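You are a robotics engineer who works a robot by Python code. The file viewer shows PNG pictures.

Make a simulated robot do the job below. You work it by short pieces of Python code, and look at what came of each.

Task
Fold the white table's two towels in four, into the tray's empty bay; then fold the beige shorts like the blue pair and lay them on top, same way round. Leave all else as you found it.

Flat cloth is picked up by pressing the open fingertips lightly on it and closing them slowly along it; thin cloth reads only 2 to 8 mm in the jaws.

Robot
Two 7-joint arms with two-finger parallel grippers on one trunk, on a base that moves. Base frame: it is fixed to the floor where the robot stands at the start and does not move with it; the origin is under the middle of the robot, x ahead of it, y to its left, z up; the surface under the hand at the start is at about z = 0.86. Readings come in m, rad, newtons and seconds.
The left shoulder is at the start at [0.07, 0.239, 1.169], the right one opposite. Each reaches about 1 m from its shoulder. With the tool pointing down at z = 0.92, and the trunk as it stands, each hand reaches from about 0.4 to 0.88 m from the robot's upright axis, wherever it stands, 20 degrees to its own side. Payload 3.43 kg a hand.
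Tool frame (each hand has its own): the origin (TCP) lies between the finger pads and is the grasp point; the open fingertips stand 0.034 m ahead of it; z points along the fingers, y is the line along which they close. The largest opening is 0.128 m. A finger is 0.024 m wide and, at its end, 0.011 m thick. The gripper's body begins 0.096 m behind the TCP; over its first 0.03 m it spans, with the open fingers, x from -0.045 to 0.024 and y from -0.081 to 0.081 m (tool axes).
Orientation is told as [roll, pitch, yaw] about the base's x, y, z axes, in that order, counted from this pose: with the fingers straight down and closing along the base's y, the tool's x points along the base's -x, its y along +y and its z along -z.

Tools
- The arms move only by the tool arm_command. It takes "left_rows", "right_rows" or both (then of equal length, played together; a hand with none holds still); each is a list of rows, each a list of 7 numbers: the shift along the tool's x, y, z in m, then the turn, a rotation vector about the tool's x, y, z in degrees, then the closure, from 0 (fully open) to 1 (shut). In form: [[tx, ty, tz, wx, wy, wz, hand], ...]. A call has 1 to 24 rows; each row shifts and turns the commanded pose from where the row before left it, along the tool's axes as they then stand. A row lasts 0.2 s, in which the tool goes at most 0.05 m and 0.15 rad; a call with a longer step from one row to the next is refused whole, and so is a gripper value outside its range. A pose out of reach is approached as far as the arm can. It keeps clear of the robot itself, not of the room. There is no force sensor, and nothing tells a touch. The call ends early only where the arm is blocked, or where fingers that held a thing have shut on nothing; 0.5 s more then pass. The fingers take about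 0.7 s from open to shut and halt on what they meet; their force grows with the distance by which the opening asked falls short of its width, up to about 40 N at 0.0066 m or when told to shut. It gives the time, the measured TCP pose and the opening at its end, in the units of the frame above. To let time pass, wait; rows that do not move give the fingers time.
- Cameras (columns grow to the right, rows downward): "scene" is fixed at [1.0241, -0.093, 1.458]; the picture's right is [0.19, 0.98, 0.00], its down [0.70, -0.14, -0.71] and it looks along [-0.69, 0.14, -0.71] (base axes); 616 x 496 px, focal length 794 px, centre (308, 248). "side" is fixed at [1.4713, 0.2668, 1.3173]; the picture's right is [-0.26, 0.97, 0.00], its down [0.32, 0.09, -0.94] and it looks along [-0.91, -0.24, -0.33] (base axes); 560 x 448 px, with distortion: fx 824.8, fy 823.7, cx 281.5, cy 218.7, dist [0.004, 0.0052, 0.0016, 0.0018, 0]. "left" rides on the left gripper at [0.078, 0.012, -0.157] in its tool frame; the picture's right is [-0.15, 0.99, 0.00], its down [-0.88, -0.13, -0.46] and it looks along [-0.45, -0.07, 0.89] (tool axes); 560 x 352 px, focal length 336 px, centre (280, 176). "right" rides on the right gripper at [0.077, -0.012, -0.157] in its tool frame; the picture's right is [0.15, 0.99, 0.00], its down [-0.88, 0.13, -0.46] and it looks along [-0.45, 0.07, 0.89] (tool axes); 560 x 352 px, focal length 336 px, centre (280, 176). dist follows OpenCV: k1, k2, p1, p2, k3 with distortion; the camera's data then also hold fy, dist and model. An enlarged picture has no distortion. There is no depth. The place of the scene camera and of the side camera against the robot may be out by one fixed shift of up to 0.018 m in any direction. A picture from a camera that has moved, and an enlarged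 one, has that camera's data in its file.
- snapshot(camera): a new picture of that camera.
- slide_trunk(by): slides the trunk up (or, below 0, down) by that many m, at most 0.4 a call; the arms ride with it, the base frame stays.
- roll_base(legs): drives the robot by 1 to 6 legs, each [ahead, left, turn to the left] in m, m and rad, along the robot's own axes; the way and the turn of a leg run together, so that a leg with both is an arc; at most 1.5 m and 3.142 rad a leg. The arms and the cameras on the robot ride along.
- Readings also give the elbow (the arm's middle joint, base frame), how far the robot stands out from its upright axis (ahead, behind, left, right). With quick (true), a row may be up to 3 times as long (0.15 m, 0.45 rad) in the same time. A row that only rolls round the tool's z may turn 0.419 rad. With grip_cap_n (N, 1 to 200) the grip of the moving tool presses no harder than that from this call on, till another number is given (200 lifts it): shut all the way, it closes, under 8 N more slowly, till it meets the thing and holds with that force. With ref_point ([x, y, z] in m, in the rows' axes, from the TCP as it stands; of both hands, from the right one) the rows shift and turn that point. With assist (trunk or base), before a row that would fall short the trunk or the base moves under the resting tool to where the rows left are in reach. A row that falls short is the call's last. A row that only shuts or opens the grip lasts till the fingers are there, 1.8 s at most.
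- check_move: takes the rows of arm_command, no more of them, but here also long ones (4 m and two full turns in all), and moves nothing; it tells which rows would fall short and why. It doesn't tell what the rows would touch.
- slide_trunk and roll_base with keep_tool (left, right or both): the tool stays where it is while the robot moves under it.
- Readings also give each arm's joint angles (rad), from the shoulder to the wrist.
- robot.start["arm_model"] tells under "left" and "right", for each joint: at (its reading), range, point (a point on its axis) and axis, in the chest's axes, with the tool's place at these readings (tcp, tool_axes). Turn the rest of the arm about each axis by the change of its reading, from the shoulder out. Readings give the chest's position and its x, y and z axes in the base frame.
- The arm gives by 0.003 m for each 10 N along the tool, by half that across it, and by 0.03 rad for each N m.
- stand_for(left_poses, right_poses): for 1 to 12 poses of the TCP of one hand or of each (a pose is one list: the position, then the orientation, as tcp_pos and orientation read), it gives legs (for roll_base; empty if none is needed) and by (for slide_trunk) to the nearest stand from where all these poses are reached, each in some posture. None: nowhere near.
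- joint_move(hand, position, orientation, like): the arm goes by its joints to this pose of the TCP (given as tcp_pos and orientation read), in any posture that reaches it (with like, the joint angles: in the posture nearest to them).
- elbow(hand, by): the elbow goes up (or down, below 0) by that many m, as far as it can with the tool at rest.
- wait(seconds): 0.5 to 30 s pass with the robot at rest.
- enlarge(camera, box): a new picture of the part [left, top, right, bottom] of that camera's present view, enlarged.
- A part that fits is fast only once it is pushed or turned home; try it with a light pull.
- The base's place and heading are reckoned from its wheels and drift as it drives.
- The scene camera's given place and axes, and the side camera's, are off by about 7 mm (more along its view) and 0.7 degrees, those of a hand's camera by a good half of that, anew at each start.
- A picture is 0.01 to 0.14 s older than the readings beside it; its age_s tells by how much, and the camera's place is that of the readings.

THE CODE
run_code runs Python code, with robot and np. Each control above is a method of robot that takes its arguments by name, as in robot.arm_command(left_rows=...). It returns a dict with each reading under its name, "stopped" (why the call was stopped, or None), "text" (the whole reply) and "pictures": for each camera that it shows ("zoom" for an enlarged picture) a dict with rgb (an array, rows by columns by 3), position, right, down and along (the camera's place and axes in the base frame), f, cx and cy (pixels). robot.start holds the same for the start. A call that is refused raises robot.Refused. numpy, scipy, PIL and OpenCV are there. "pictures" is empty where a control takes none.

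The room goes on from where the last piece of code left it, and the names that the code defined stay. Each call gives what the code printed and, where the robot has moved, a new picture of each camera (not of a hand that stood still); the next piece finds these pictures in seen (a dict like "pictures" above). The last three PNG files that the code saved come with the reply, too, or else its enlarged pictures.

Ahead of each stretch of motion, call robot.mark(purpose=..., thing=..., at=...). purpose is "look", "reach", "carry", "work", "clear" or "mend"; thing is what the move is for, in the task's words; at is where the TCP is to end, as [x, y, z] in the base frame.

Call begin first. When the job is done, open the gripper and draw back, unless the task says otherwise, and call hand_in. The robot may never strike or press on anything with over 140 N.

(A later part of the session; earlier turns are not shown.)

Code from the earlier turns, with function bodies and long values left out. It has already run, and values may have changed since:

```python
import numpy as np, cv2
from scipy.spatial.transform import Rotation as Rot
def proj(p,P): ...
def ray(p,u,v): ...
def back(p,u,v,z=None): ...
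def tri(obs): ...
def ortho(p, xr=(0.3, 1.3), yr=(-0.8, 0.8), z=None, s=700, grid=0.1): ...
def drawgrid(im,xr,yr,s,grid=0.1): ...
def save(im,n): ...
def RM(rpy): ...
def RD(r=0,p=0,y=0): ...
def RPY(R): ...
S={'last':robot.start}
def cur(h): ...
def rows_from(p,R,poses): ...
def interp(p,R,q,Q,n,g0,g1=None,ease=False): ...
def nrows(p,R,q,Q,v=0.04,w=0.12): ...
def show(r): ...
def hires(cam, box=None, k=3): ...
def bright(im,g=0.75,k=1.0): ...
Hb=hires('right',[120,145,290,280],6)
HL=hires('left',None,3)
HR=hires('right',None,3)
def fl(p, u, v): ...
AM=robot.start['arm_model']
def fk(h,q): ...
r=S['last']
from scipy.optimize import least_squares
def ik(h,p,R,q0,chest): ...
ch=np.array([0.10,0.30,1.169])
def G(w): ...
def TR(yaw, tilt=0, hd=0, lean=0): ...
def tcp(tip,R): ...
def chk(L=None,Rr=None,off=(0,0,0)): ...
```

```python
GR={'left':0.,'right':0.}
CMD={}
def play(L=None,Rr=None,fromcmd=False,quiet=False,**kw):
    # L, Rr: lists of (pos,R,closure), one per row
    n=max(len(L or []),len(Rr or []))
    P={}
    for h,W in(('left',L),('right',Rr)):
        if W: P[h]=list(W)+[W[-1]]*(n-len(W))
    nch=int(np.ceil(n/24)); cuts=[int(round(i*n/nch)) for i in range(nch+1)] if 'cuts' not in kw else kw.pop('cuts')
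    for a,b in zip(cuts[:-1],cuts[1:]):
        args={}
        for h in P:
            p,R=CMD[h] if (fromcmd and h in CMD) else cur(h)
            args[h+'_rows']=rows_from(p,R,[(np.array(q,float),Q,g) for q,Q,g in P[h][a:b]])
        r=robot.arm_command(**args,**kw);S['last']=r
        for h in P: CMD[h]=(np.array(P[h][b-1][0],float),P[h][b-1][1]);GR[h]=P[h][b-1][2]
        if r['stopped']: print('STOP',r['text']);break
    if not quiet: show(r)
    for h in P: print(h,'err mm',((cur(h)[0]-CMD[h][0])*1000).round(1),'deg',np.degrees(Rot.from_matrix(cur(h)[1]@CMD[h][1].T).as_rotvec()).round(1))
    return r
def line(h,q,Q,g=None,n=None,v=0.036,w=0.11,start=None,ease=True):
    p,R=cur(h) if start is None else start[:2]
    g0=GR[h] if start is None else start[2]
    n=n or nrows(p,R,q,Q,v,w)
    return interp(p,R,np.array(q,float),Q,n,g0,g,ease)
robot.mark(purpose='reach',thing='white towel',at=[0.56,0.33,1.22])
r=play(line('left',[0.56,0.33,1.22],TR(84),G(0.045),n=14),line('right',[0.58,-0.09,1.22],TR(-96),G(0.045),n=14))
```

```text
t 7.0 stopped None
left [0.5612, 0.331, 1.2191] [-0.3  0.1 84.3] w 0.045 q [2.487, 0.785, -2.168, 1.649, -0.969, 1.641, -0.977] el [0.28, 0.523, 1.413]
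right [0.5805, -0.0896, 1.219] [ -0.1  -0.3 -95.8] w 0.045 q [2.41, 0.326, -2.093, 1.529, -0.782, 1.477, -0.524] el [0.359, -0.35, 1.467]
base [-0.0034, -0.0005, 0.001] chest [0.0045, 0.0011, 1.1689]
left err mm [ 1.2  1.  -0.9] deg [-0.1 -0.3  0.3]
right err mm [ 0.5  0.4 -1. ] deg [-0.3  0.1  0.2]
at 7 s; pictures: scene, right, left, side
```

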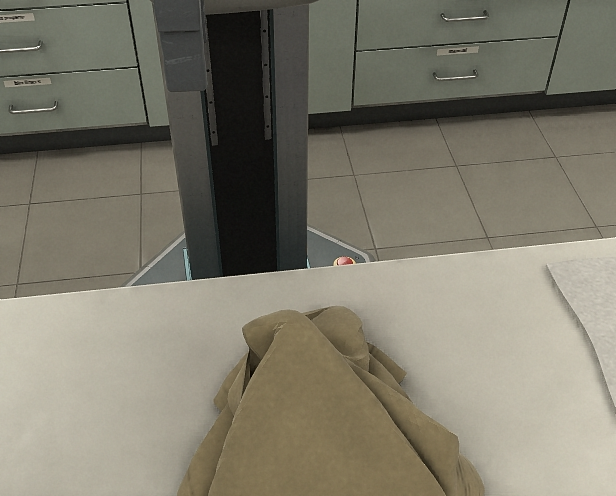

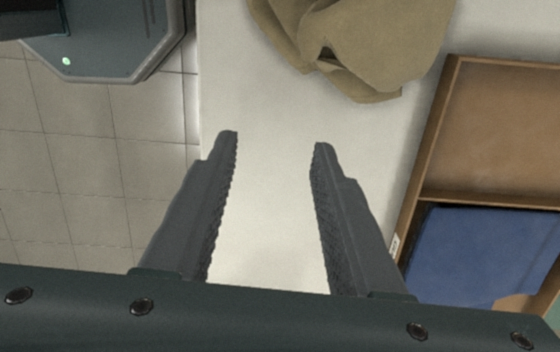

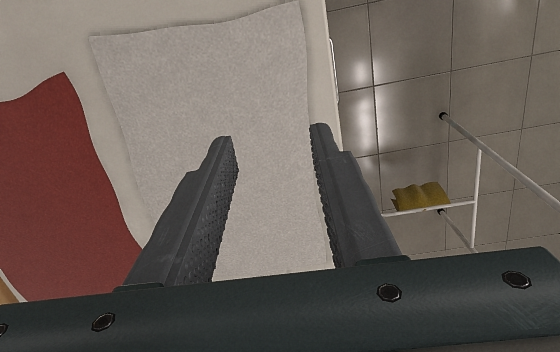

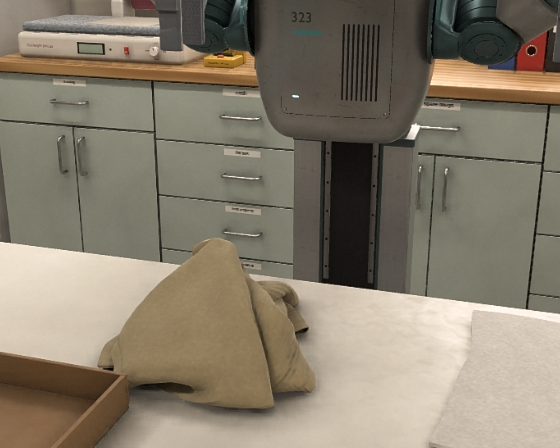

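```python
P2={k:dict(v) for k,v in seen.items()}
for uv in((442,116),(441,211)): print('foot',back(P2['left'],*uv,z=0).round(3))
for z in(0.3,0.5,0.7,0.9): print(z,'tube',back(P2['left'],559,211,z=z).round(2),back(P2['left'],479,148,z=z).round(2),back(P2['left'],474,204,z=z).round(2),back(P2['left'],385,214,z=z).round(2))
for z in(0.1,0.2,0.3): print(z,'base',[back(P2['right'],*uv,z=z).round(2) for uv in((186,30),(143,82),(65,80),(18,42))])
H2l=hires('left',[280,0,560,290],3);H2r=hires('right',None,3)
save(bright(H2l['rgb']),'a.png');save(H2r['rgb'],'b.png')
```

```text
foot [-0.009  0.826  0.   ]
foot [0.011 1.309 0.   ]
0.3 tube [-0.3   1.19  0.3 ] [-0.01  0.85  0.3 ] [0.01 1.08 0.3 ] [0.33 1.04 0.3 ]
0.5 tube [-0.15  1.01  0.5 ] [0.09 0.74 0.5 ] [0.11 0.92 0.5 ] [0.37 0.9  0.5 ]
0.7 tube [0.01 0.84 0.7 ] [0.2  0.63 0.7 ] [0.21 0.77 0.7 ] [0.41 0.75 0.7 ]
0.9 tube [0.17 0.67 0.9 ] [0.3  0.52 0.9 ] [0.3  0.62 0.9 ] [0.45 0.6  0.9 ]
0.1 base [array([ 0.25, -0.11,  0.1 ]), array([ 0.08, -0.3 ,  0.1 ]), array([-0.21, -0.31,  0.1 ]), array([-0.35, -0.18,  0.1 ])]
0.2 base [array([ 0.28, -0.11,  0.2 ]), array([ 0.12, -0.28,  0.2 ]), array([-0.15, -0.28,  0.2 ]), array([-0.27, -0.17,  0.2 ])]
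0.3 base [array([ 0.3, -0.1,  0.3]), array([ 0.16, -0.25,  0.3 ]), array([-0.09, -0.26,  0.3 ]), array([-0.2 , -0.15,  0.3 ])]
at 7 s; pictures: a.png, b.png
```

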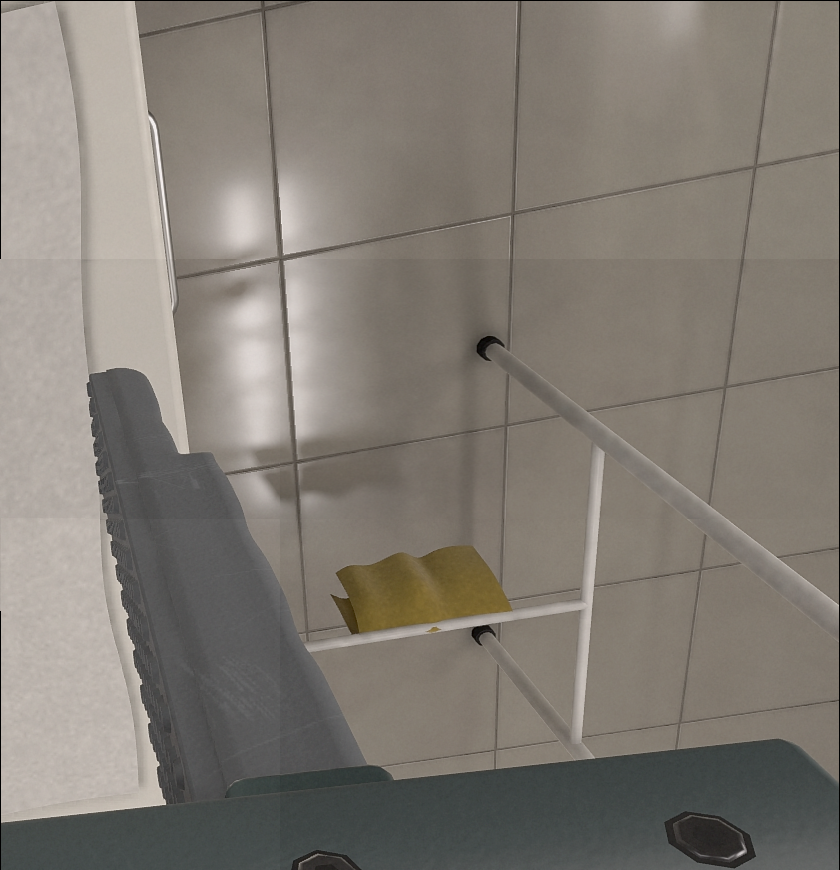

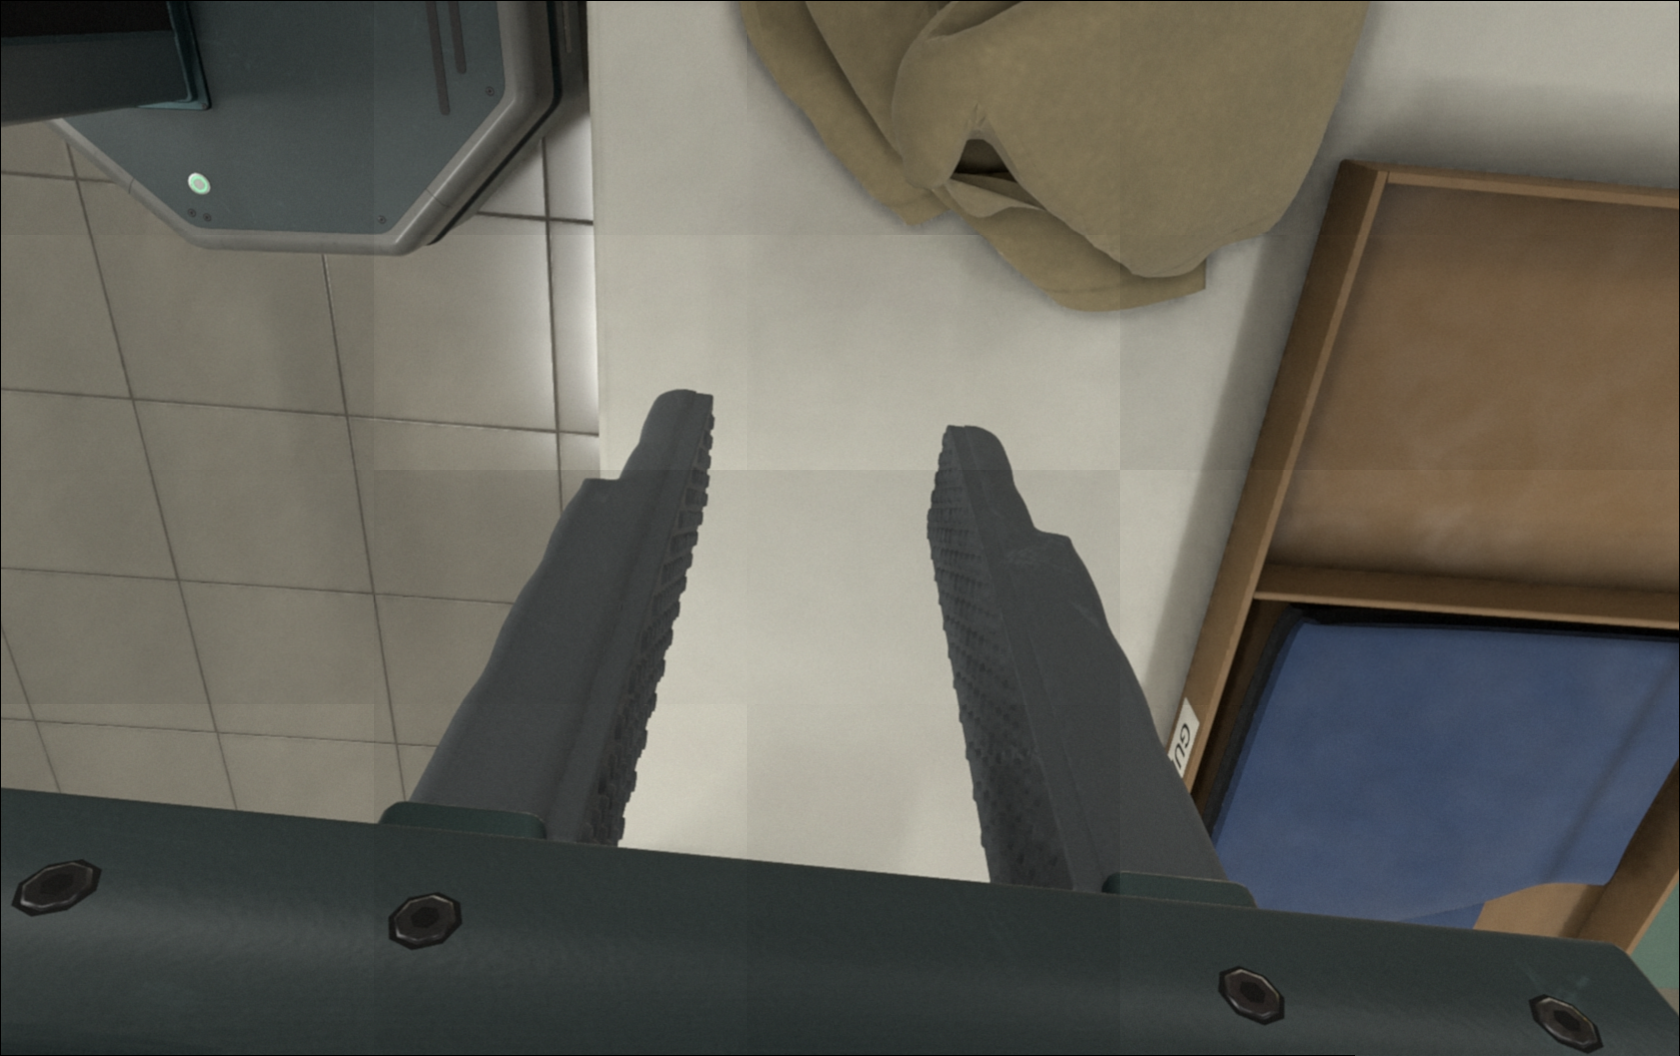

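```python
robot.mark(purpose='look',thing='drying rack beside the white table',at=[0.56,0.33,1.24])
W=line('left',[0.56,0.33,1.24],TR(112,38,112),n=8)
chk(W)
r=play(W)
```

```text
every row is in reach
t 9.8 stopped None
left [0.5606, 0.3294, 1.2395] [ 1.000e-01 -3.790e+01  1.119e+02] w 0.045 q [2.487, 0.4, -2.398, 1.534, -1.044, 1.932, -0.541] el [0.334, 0.386, 1.476]
right [0.5805, -0.0904, 1.2195] [ -0.1  -0.3 -95.7] w 0.045 q [2.41, 0.325, -2.094, 1.529, -0.78, 1.475, -0.525] el [0.359, -0.35, 1.468]
base [-0.0034, -0.0005, 0.001] chest [0.0048, 0.0005, 1.1698]
left err mm [ 0.6 -0.6 -0.5] deg [-0.2  0.  -0. ]
at 10 s; pictures: scene, left, side
```

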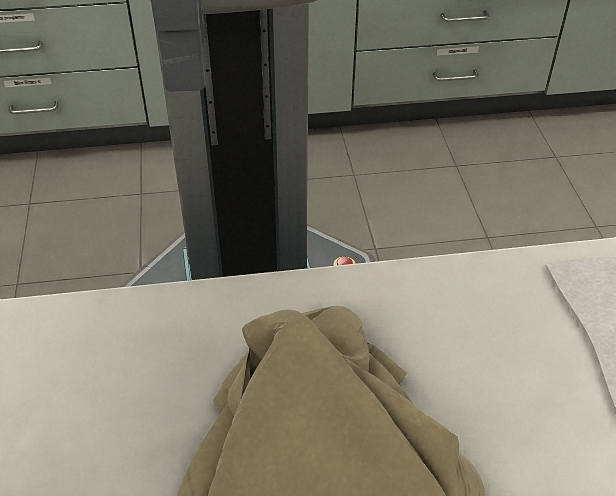

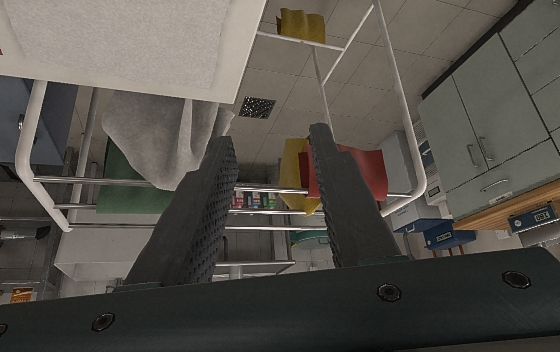

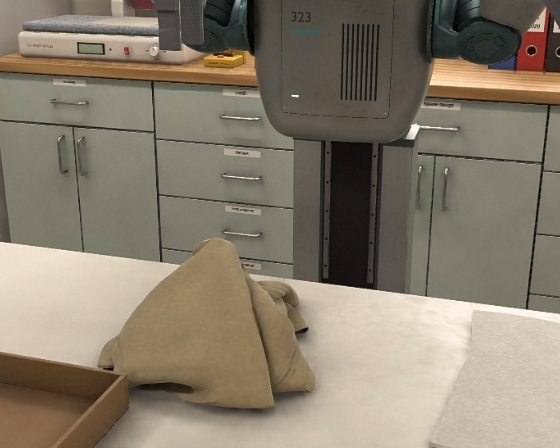

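```python
P3=dict(seen['left'])
for z in(0.9,1.0,1.05,1.1,1.15,1.2): print(z,proj(P3,[[-0.009,0.826,z],[0.011,1.309,z]]).round(0).tolist(), 'near rail',back(P3,410,196,z).round(2),back(P3,35,179,z).round(2))
H3=hires('left',[0,40,560,280],3);save(bright(H3['rgb'][::-1,::-1].copy()),'a.png')
```

```text
0.9 [[424.0, 149.0], [342.0, 210.0]] near rail [-0.19  1.15  0.9 ] [0.97 1.09 0.9 ]
1.0 [[434.0, 182.0], [346.0, 235.0]] near rail [-0.    0.92  1.  ] [0.89 0.87 1.  ]
1.05 [[440.0, 201.0], [348.0, 249.0]] near rail [0.1  0.8  1.05] [0.84 0.76 1.05]
1.1 [[446.0, 220.0], [351.0, 262.0]] near rail [0.19 0.68 1.1 ] [0.8  0.65 1.1 ]
1.15 [[452.0, 240.0], [353.0, 276.0]] near rail [0.29 0.57 1.15] [0.76 0.54 1.15]
1.2 [[459.0, 261.0], [356.0, 291.0]] near rail [0.39 0.45 1.2 ] [0.71 0.43 1.2 ]
at 10 s; pictures: a.png
```

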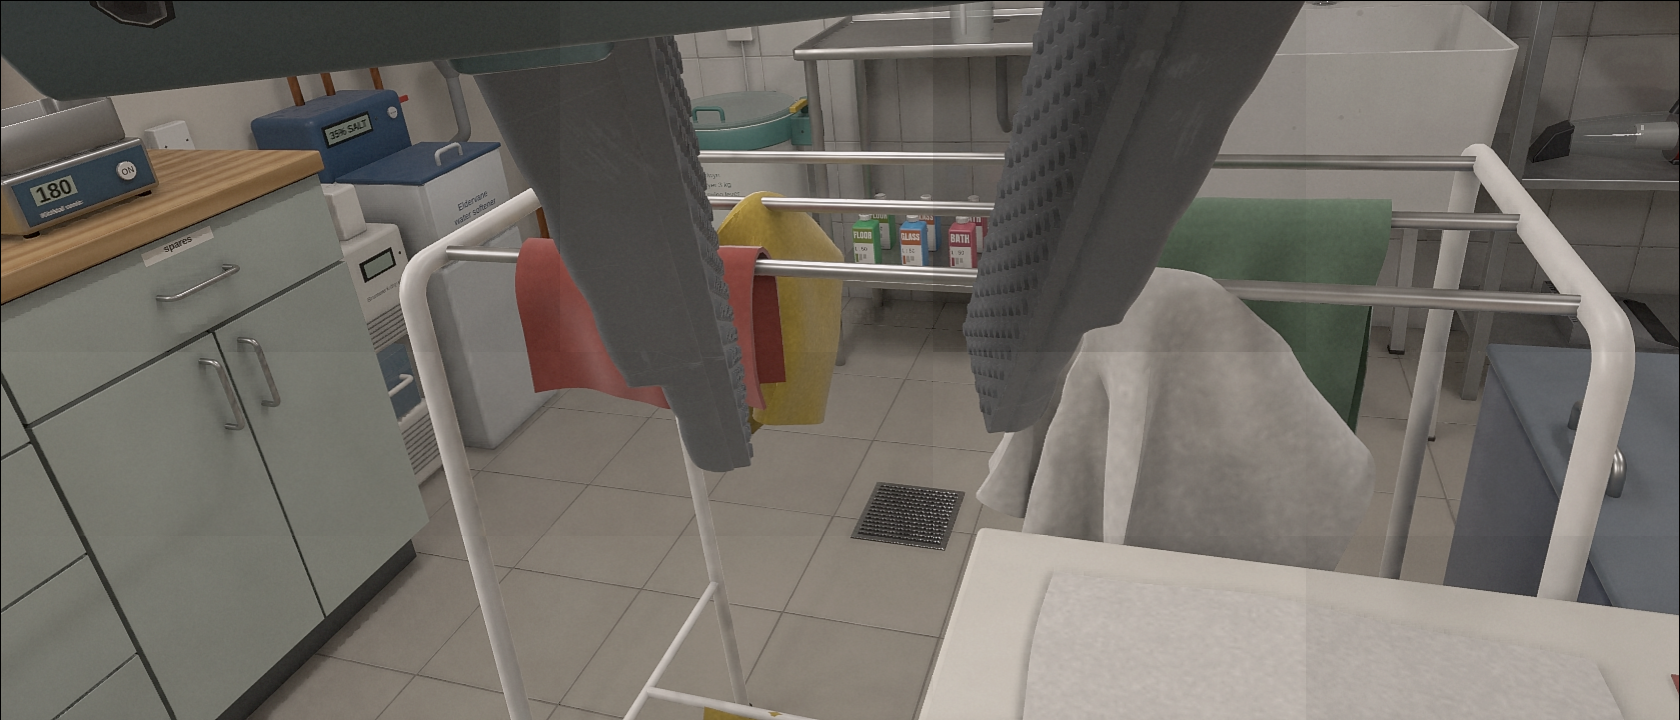

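```python
robot.mark(purpose='reach',thing='white towel',at=[0.78,0.675,1.08])
r=robot.roll_base(legs=[[0.083,0.30,0]]);S['last']=r;show(r)
L=line('left',[0.76,0.66,1.10],TR(84),n=8);Rr=line('right',[0.73,0.25,1.10],TR(-96),n=8)
chk(L,Rr)
r=play(L,Rr)
```

```text
t 12.7 stopped None
left [0.6423, 0.6277, 1.2404] [-1.000e-01 -3.810e+01  1.121e+02] w 0.045 q [2.489, 0.398, -2.398, 1.534, -1.045, 1.934, -0.539] el [0.416, 0.684, 1.476]
right [0.6635, 0.2085, 1.2197] [ -0.1  -0.3 -95.6] w 0.045 q [2.41, 0.325, -2.094, 1.531, -0.78, 1.475, -0.525] el [0.443, -0.051, 1.468]
base [0.0805, 0.2985, 0.002] chest [0.0876, 0.2978, 1.1698]
every row is in reach
t 15.3 stopped None
left [0.7605, 0.6613, 1.0992] [ 0.   0.2 84.2] w 0.045 q [2.147, 0.721, -2.121, 1.367, -1.129, 1.52, -1.159] el [0.446, 0.8, 1.341]
right [0.73, 0.2509, 1.0996] [  0.1  -0.1 -96.1] w 0.045 q [2.199, 0.208, -2.154, 1.426, -0.881, 1.307, -0.522] el [0.508, -0.002, 1.405]
base [0.0805, 0.2985, 0.002] chest [0.0886, 0.2992, 1.1695]
left err mm [ 0.5  1.3 -0.8] deg [-0.2  0.   0.2]
right err mm [ 0.   0.9 -0.4] deg [-0.1 -0.1 -0.1]
at 15 s; pictures: scene, right, left, side
```

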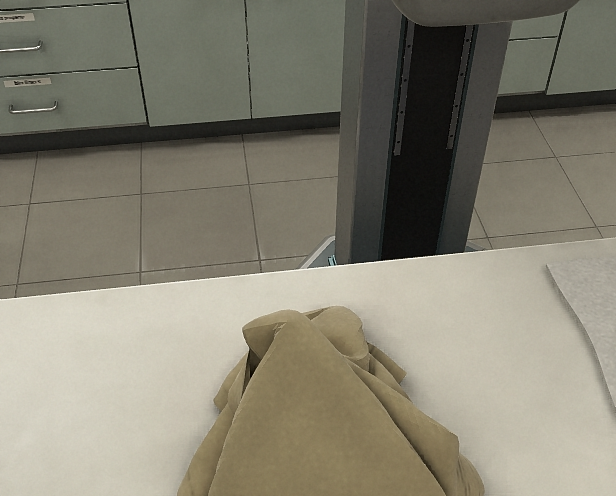

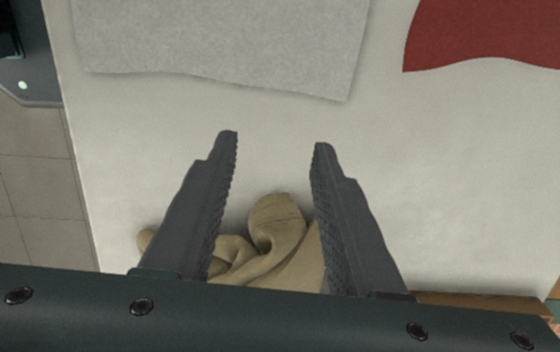

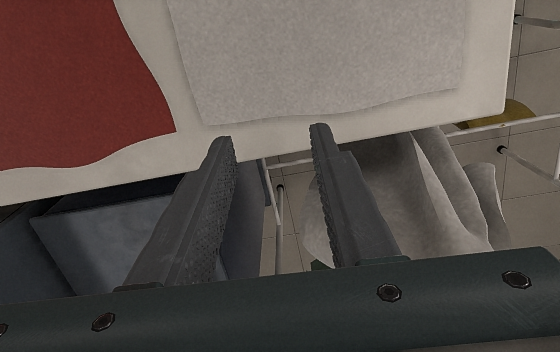

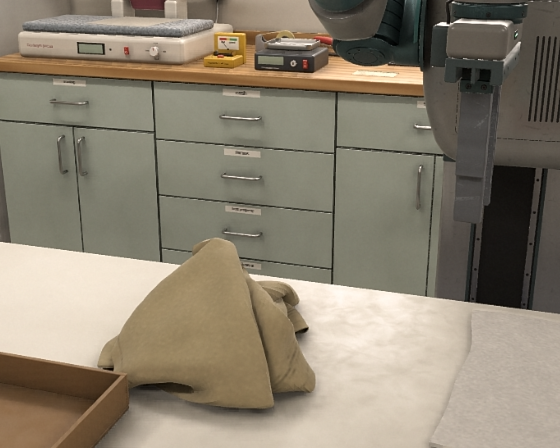

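```python
H4l=hires('left',[0,0,560,170],3);H4r=hires('right',[0,0,560,270],3)
save(np.vstack([ortho(H4l,(0.48,1.22),(0.56,0.8),z=0.863,s=1500,grid=0.05).transpose(1,0,2)[:,::-1] if False else ortho(H4l,(0.48,0.98),(0.56,0.8),z=0.863,s=2000,grid=0.05)]),'a.png')
a=ortho(H4l,(0.48,0.98),(0.56,0.8),z=0.863,s=2000,grid=0.05);b=ortho(H4r,(0.48,0.98),(0.15,0.37),z=0.863,s=2000,grid=0.05)
save(np.hstack([a,b]),'a.png')
save(H4r['rgb'],'b.png')
```

```text
at 15 s; pictures: a.png, b.png
```

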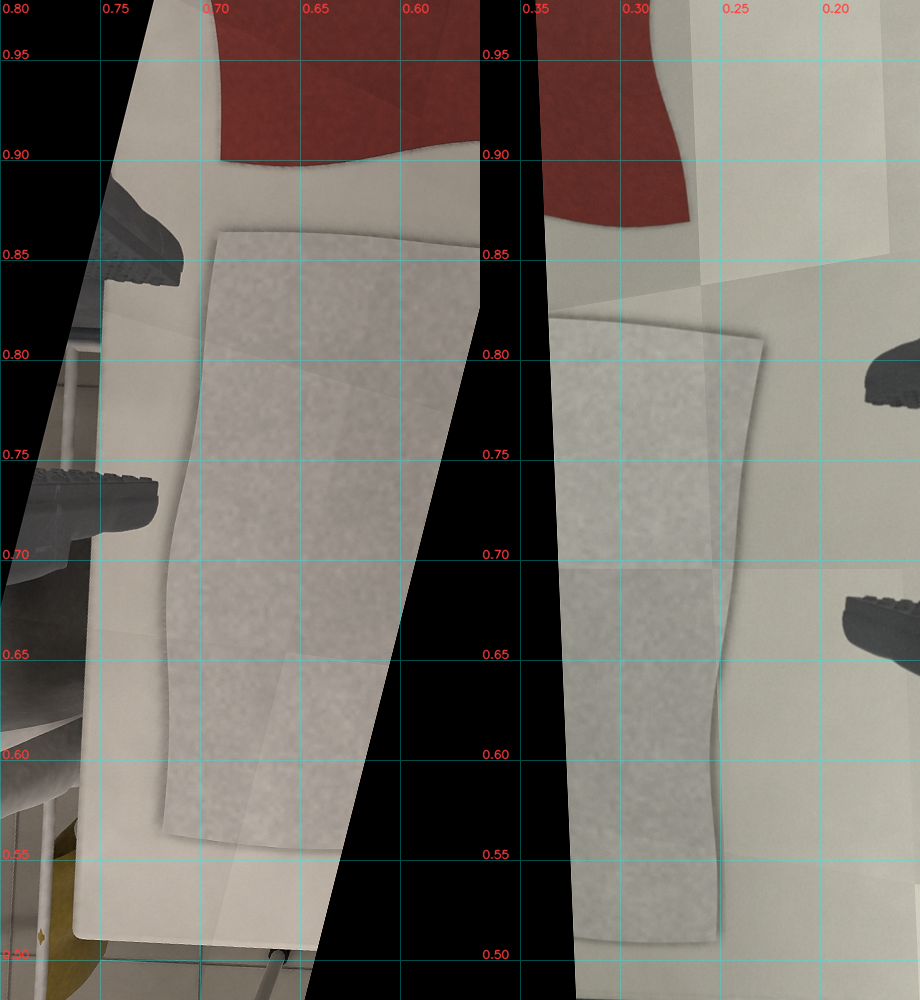

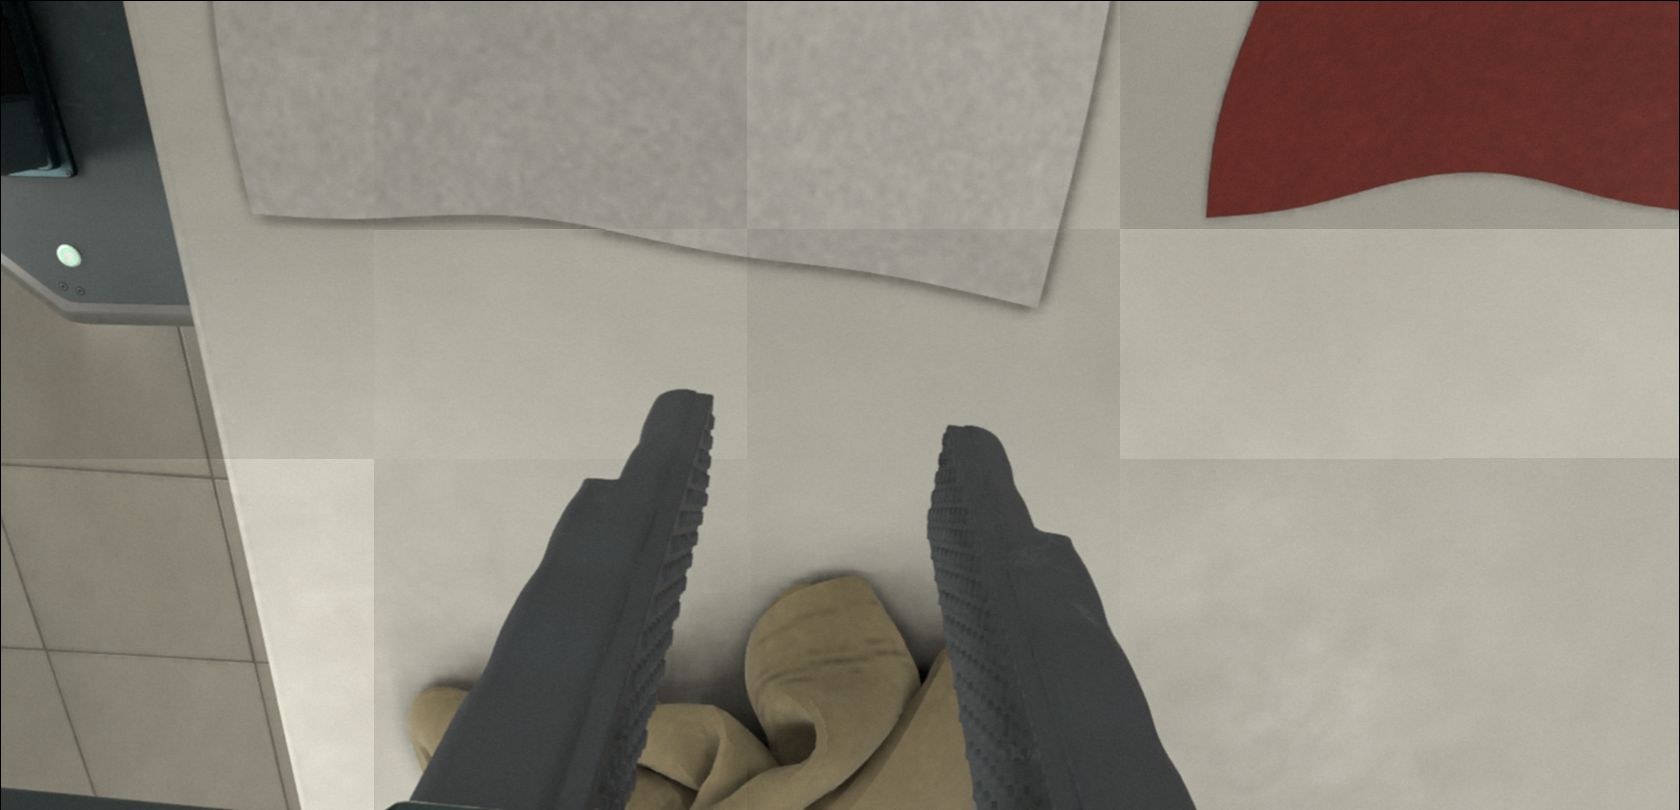

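```python
gl=np.array([0.836,0.672]);gr=np.array([0.786,0.256]);RL=TR(85);RR=TR(-95)
def via(h,pts,Qs,gs=None,n=None,v=0.036,w=0.11,ease=True,start=None):
    # smooth path through points (Catmull-Rom like by pchip on chord length), one entry per row
    from scipy.interpolate import PchipInterpolator as PI
    from scipy.spatial.transform import Slerp
    p,R=cur(h) if start is None else start[:2]; g0=GR[h] if start is None else start[2]
    P=np.vstack([p]+[np.array(q,float) for q in pts])
    Qs=[R]+(list(Qs) if isinstance(Qs,(list,tuple)) else [Qs]*len(pts))
    gs=[g0]+([g0]*len(pts) if gs is None else (list(gs) if isinstance(gs,(list,tuple)) else [gs]*len(pts)))
    d=[max(np.linalg.norm(P[i+1]-P[i])/v,Rot.from_matrix(Qs[i].T@Qs[i+1]).magnitude()/w,1e-3) for i in range(len(pts))]
    T=np.r_[0,np.cumsum(d)]; n=n or int(np.ceil(T[-1]))
    s=np.arange(1,n+1)/n
    if ease: s=0.7*s+0.3*(0.5-0.5*np.cos(np.pi*s))
    t=np.minimum(s*T[-1],T[-1]); X=PI(T,P)(t); O=Slerp(T,Rot.from_matrix(np.array(Qs)))(t).as_matrix(); g=np.interp(t,T,gs)
    return [(X[i],O[i],float(g[i])) for i in range(n)]
robot.mark(purpose='reach',thing='white towel',at=[*gl,0.894])
r=play(via('left',[[*gl,0.96],[*gl,0.902]],RL,n=9),via('right',[[*gr,0.96],[*gr,0.902]],RR,n=9))
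r=play([(np.r_[gl,0.897],RL,GR['left']),(np.r_[gl,0.892],RL,GR['left'])],[(np.r_[gr,0.897],RR,GR['right']),(np.r_[gr,0.892],RR,GR['right'])])
```

```text
t 17.8 stopped None
left [0.8359, 0.6705, 0.9029] [ 0.2 -0.2 84.6] w 0.045 q [1.784, 0.599, -2.142, 1.077, -1.194, 1.272, -1.297] el [0.517, 0.757, 1.2309]
right [0.785, 0.2554, 0.902] [ -0.1   0.2 -95.1] w 0.045 q [1.855, 0.15, -2.197, 1.274, -1.089, 1.124, -0.555] el [0.57, 0.022, 1.271]
base [0.0805, 0.2985, 0.002] chest [0.0889, 0.2989, 1.1697]
left err mm [-0.1 -1.5  0.9] deg [ 0.2  0.2 -0.4]
right err mm [-1.  -0.6  0. ] deg [ 0.2  0.1 -0.1]
t 18.6 stopped None
left [0.8361, 0.6716, 0.8978] [-0.3  0.  85.1] w 0.045 q [1.77, 0.6, -2.138, 1.07, -1.197, 1.257, -1.293] el [0.517, 0.758, 1.226]
right [0.7864, 0.2564, 0.8982] [ -0.1  -0.2 -94.6] w 0.045 q [1.84, 0.136, -2.197, 1.248, -1.091, 1.134, -0.572] el [0.571, 0.027, 1.266]
base [0.0805, 0.2985, 0.002] chest [0.0866, 0.2984, 1.1702]
left err mm [ 0.1 -0.4  5.8] deg [-0.  -0.3  0.1]
right err mm [0.4 0.4 6.2] deg [-0.2  0.1  0.4]
at 19 s; pictures: scene, right, left, side
```

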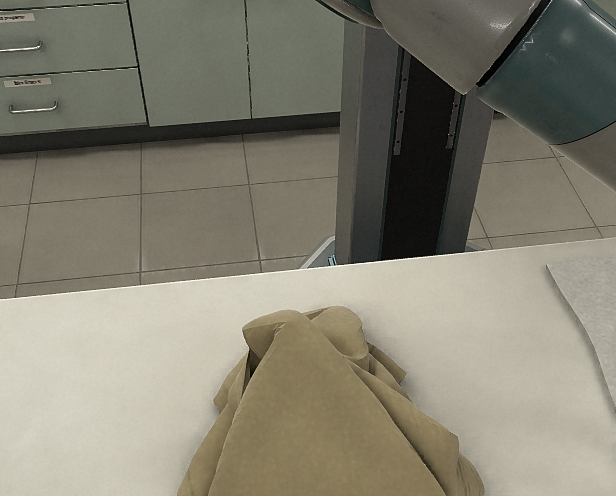

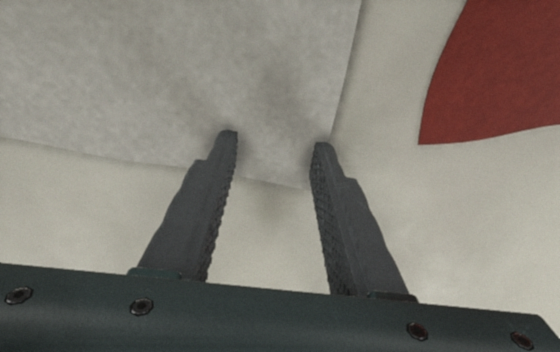

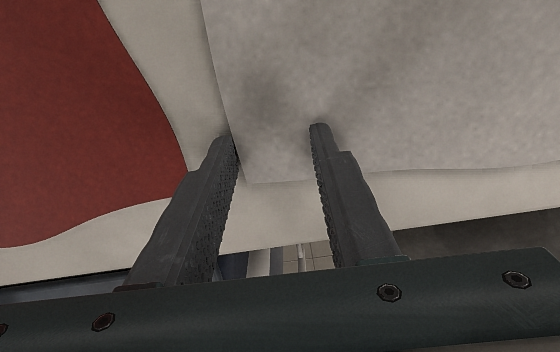

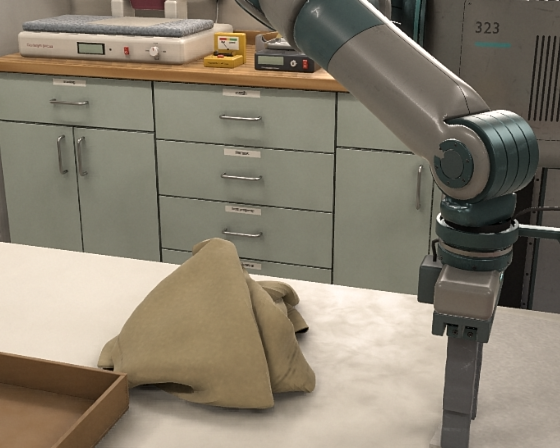

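```python
dW=np.array([0.9965,-0.083,0])
robot.mark(purpose='work',thing='white towel',at=[*(gl-0.02*dW[:2]),0.896])
def pinchrows(h,w0,w1,n,shift,dz=0):
    p,R=CMD[h]; return [(p+np.array(shift)*(i/n)+[0,0,dz],R,G(w0+(w1-w0)*i/n)) for i in range(1,n+1)]
r=play(pinchrows('left',0.045,0.040,1,-0.0025*dW,0.0015),pinchrows('right',0.045,0.040,1,-0.0025*dW,0.0015),fromcmd=True)
```

```text
t 19.9 stopped None
left [0.8341, 0.672, 0.8978] [ 0.   0.3 85.2] w 0.0381 q [1.772, 0.606, -2.136, 1.079, -1.194, 1.262, -1.292] el [0.516, 0.76, 1.227]
right [0.7856, 0.2567, 0.8983] [  0.   -0.2 -94.6] w 0.0381 q [1.843, 0.14, -2.197, 1.258, -1.094, 1.131, -0.564] el [0.571, 0.026, 1.267]
base [0.0805, 0.2985, 0.002] chest [0.0874, 0.2983, 1.1698]
left err mm [ 0.6 -0.2  4.3] deg [-0.3  0.   0.2]
right err mm [2.1 0.5 4.8] deg [-0.2  0.   0.4]
at 20 s; pictures: scene, right, left, side
```

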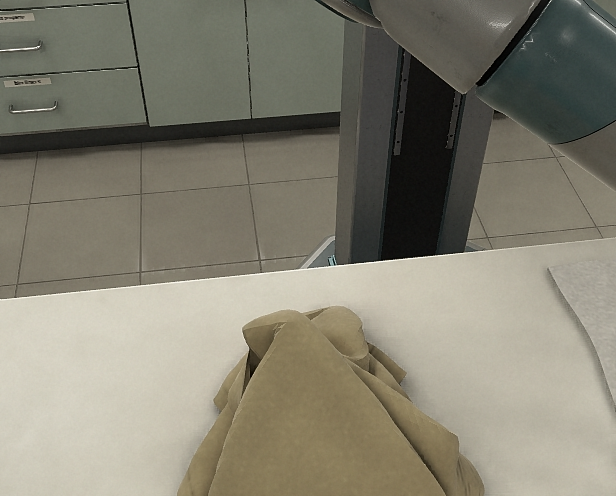

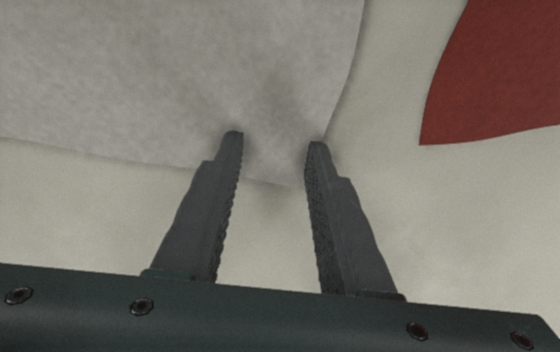

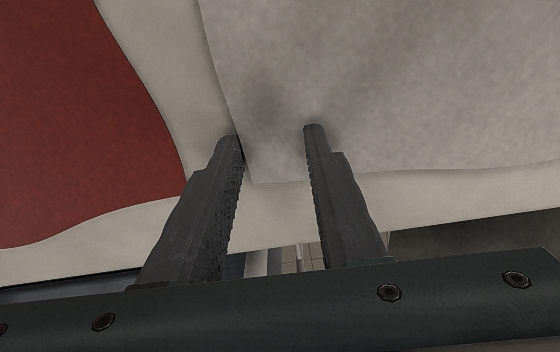

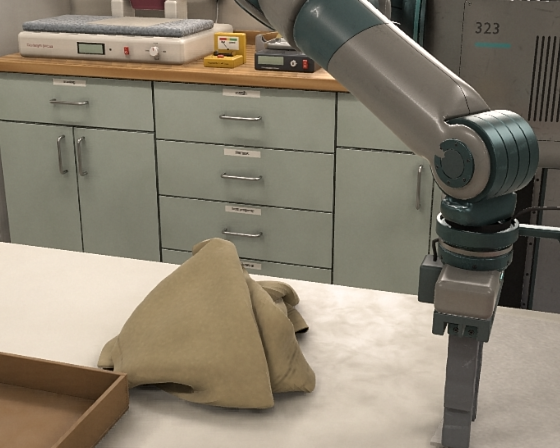

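```python
def pinch(h,w0,n,shift,dz=0):
    p,R=CMD[h]; ws=list(np.linspace(w0,0.012,n)[1:])+[0.0]
    W=[(p+np.array(shift)*((i+1)/n)+[0,0,dz],R,G(w)) for i,w in enumerate(ws)]
    return W+[W[-1]]
r=play(pinch('left',0.039,6,-0.015*dW,0.001),pinch('right',0.039,6,-0.015*dW,0.001),fromcmd=True)
```

```text
t 21.4 stopped None
left [0.8206, 0.673, 0.8983] [-0.2  0.2 85.3] w 0.0015 q [1.796, 0.644, -2.145, 1.164, -1.218, 1.244, -1.244] el [0.506, 0.773, 1.233]
right [0.7713, 0.2578, 0.8988] [  0.2   0.1 -94.5] w 0.0 q [1.864, 0.157, -2.203, 1.335, -1.112, 1.101, -0.515] el [0.568, 0.019, 1.275]
base [0.0806, 0.2985, 0.002] chest [0.0883, 0.2987, 1.1698]
left err mm [ 2.  -0.5  3.8] deg [-0.2 -0.2  0.3]
right err mm [2.7 0.3 4.3] deg [ 0.1 -0.2  0.5]
at 21 s; pictures: scene, right, left, side
```

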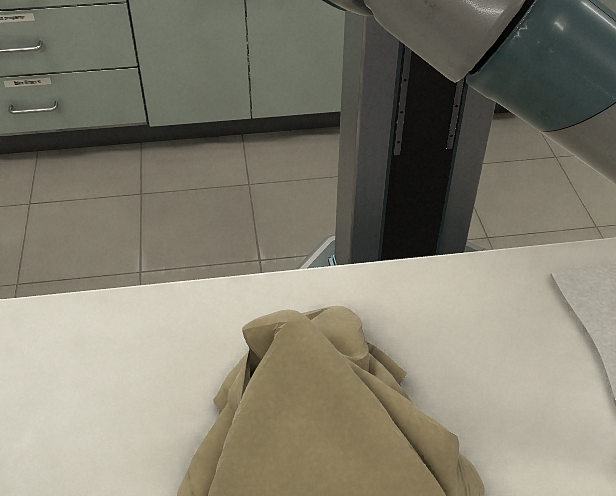

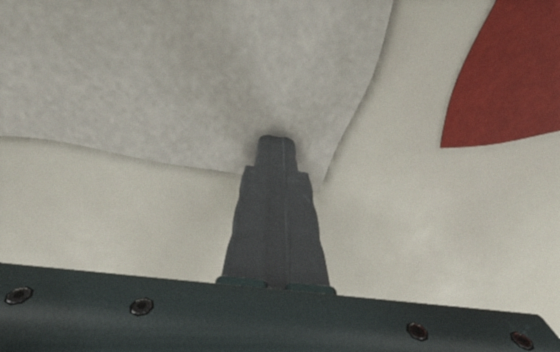

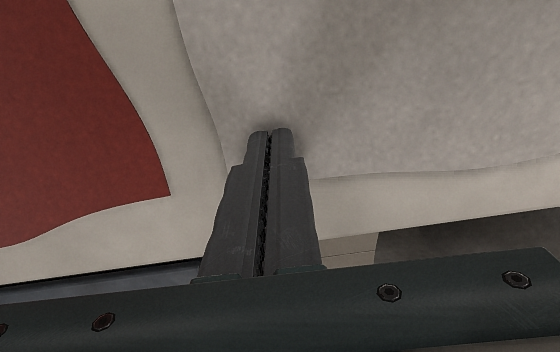

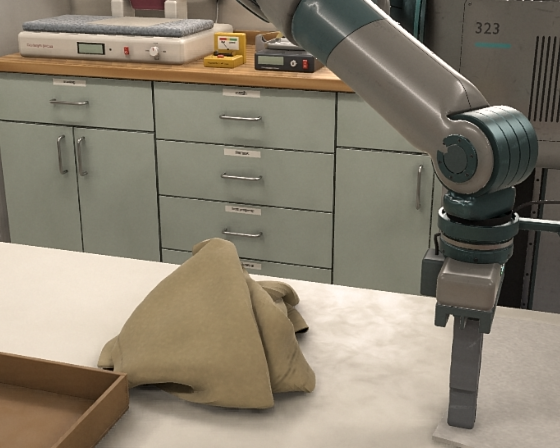

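```python
a=robot.enlarge(camera='left',box=[190,90,350,190])['pictures']['zoom']['rgb']
b=robot.enlarge(camera='right',box=[200,95,360,195])['pictures']['zoom']['rgb']
c=robot.enlarge(camera='side',box=[410,360,520,448])['pictures']['zoom']['rgb']
save(np.hstack([a,b]),'a.png');save(c,'b.png')
r=robot.snapshot(camera='left');print(r['text'])
```

```text
taken
at 21 s; pictures: a.png, b.png
```

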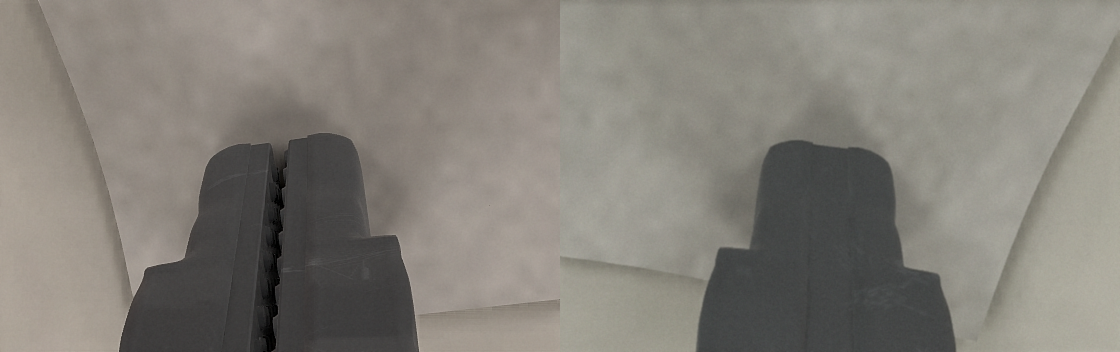

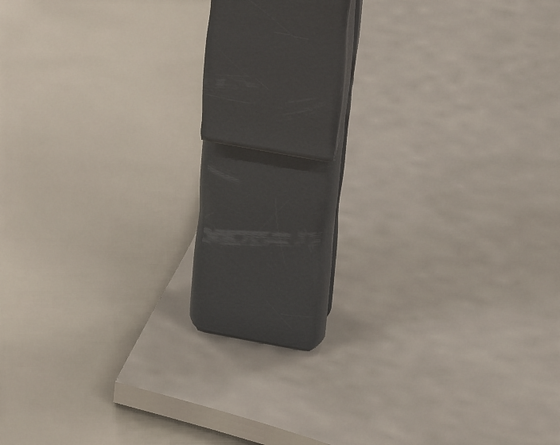

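```python
def st(h): return (*CMD[h],GR[h])
def go(L=None,Rr=None,**kw): return play(L,Rr,fromcmd=True,**kw)
def up(h,d,n,g=None): 
    p,R=CMD[h]; return interp(p,R,p+np.array(d),R,n,GR[h] if g is None else g,None,True)
r=go(up('left',[-0.008,0,0.03],3),up('right',[-0.008,0,0.03],3))
```

```text
t 22.8 stopped None
left [0.8107, 0.6744, 0.9252] [-0.4  0.3 85.3] w 0.0 q [1.864, 0.668, -2.173, 1.227, -1.201, 1.258, -1.223] el [0.495, 0.782, 1.254]
right [0.7613, 0.2581, 0.9247] [ -0.2  -0.1 -94.5] w 0.0 q [1.911, 0.173, -2.185, 1.381, -1.094, 1.129, -0.496] el [0.562, 0.012, 1.294]
base [0.0805, 0.2985, 0.002] chest [0.089, 0.2991, 1.1693]
left err mm [0.1 0.9 0.7] deg [-0.3 -0.4  0.3]
right err mm [0.7 0.6 0.2] deg [-0.1  0.2  0.5]
at 23 s; pictures: scene, right, left, side
```

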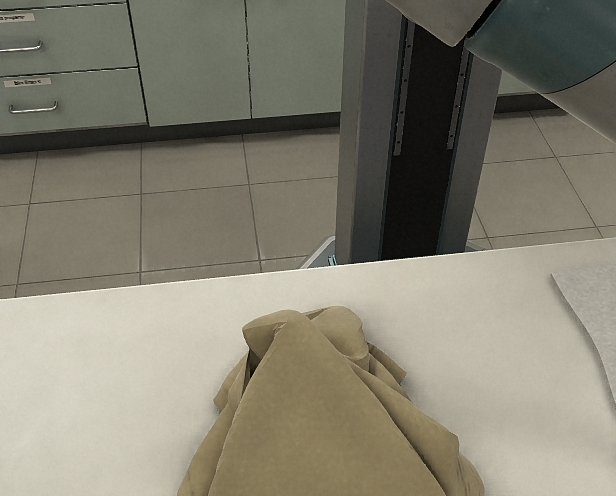

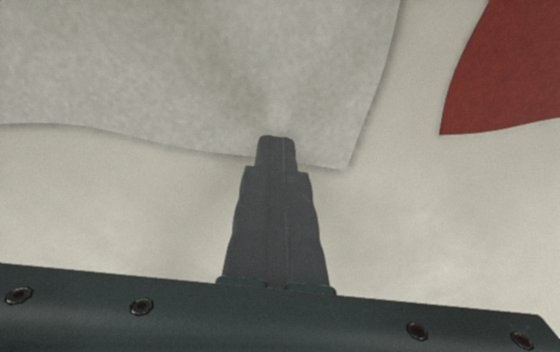

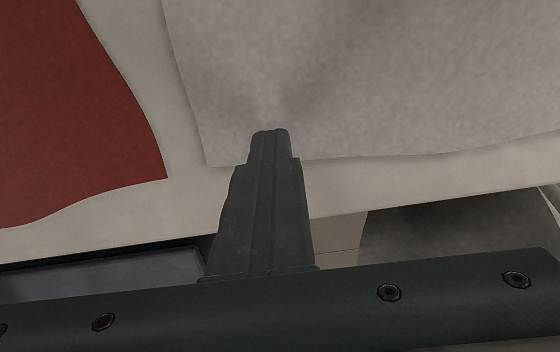

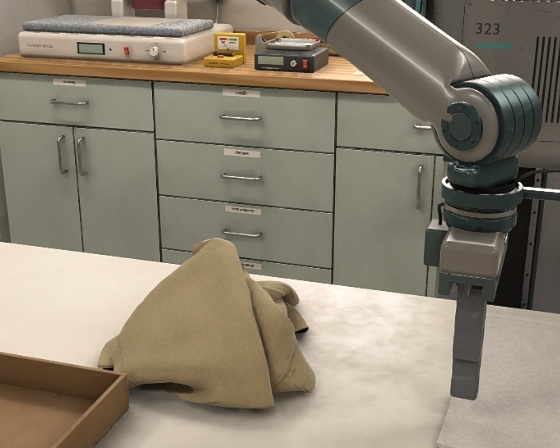

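```python
H5l=hires('left',[0,0,560,240],3);H5r=hires('right',[0,0,560,240],3)
a=ortho(H5l,(0.64,0.92),(0.56,0.76),z=0.864,s=3000,grid=0.02);b=ortho(H5r,(0.60,0.88),(0.17,0.37),z=0.864,s=3000,grid=0.02)
save(np.hstack([a,b]),'a.png')
```

```text
at 23 s; pictures: a.png
```

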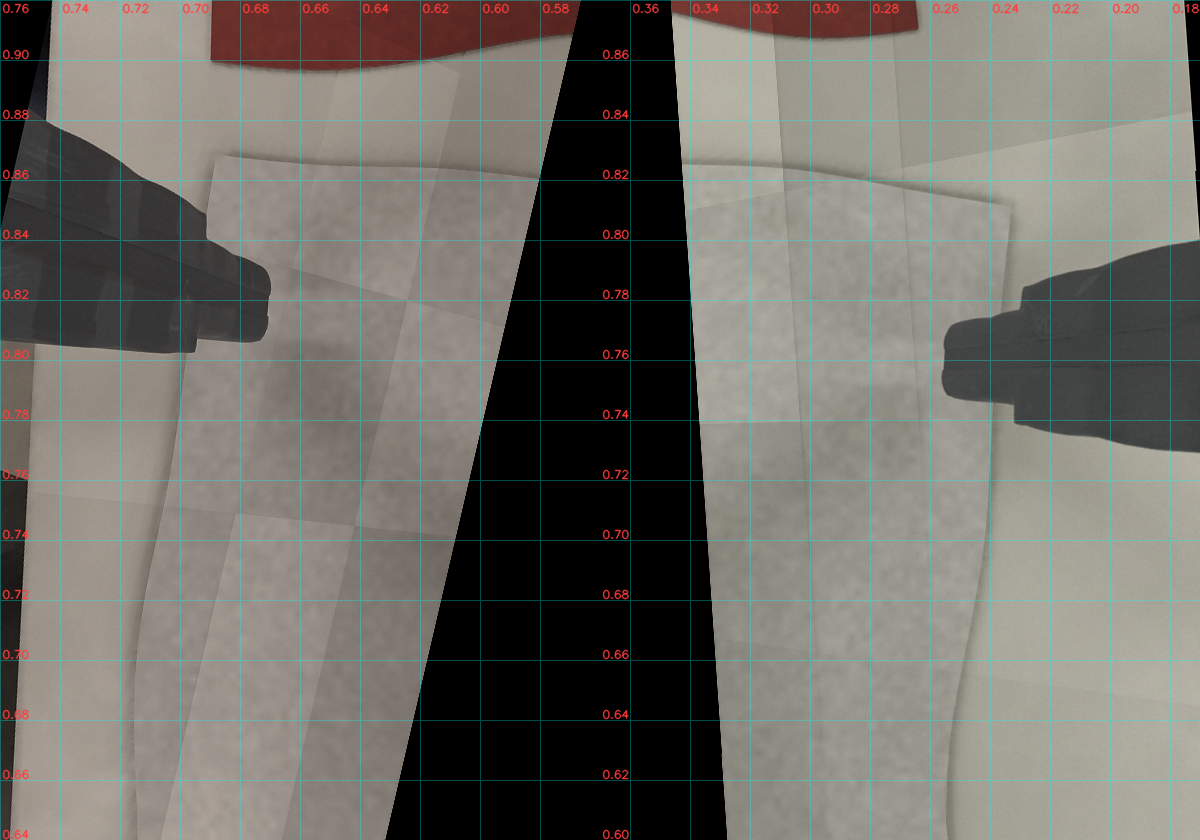

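```python
gl=np.array([0.714,0.690]);gr=np.array([0.662,0.275]);RL=TR(84);RR=TR(-96)
robot.mark(purpose='mend',thing='white towel',at=[*gl,0.896])
CMD['left']=cur('left');CMD['right']=cur('right')
L=via('left',[[gl[0]+0.02,gl[1]-0.003,0.93],[*gl,0.912],[*gl,0.8955]],RL,[G(0.10)]*3,n=8,start=st('left'))
Rr=via('right',[[gr[0]+0.02,gr[1]-0.003,0.93],[*gr,0.912],[*gr,0.8955]],RR,[G(0.10)]*3,n=8,start=st('right'))
L=L+[L[-1]];Rr=Rr+[Rr[-1]]
r=go(L,Rr)
Pa={h:robot.snapshot(camera=h)['pictures'][h] for h in('left','right')}
def closing(h,w0,w1,n,dz=0,shift=(0,0,0)):
    p,R=CMD[h]; return [(p+np.array(shift)*(i/n)+[0,0,dz],R,G(w0+(w1-w0)*i/n)) for i in range(1,n+1)]
robot.mark(purpose='work',thing='white towel',at=[*gl,0.896])
r=go(closing('left',0.10,0.06,6),closing('right',0.10,0.06,6))
save(np.hstack([Pa['left']['rgb'],Pa['right']['rgb']]),'a.png')
```

```text
t 24.9 stopped None
left [0.7135, 0.6895, 0.8982] [ 0.2 -0.2 84. ] w 0.0999 q [1.873, 0.89, -2.136, 1.62, -1.393, 1.241, -1.031] el [0.435, 0.854, 1.241]
right [0.6626, 0.2757, 0.8988] [  0.3  -0.1 -96. ] w 0.099 q [1.969, 0.18, -2.231, 1.733, -1.215, 0.969, -0.154] el [0.554, 0.009, 1.3181]
base [0.0805, 0.2985, 0.002] chest [0.0871, 0.299, 1.1705]
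left err mm [-0.5 -0.5  2.7] deg [ 0.2  0.2 -0. ]
right err mm [0.6 0.7 3.3] deg [-0.1 -0.3 -0. ]
t 27.0 stopped None
left [0.7136, 0.6895, 0.8984] [ 0.2  0.1 83.9] w 0.0585 q [1.871, 0.892, -2.133, 1.616, -1.389, 1.243, -1.037] el [0.435, 0.854, 1.24]
right [0.6621, 0.2757, 0.8986] [  0.1   0.2 -96.1] w 0.0582 q [1.967, 0.183, -2.229, 1.735, -1.215, 0.967, -0.155] el [0.554, 0.007, 1.317]
base [0.0805, 0.2985, 0.004] chest [0.0867, 0.2991, 1.1702]
left err mm [-0.4 -0.5  2.9] deg [-0.1  0.2 -0.1]
right err mm [0.1 0.7 3.1] deg [ 0.2 -0.1 -0.1]
at 27 s; pictures: scene, right, left, side, a.png
```

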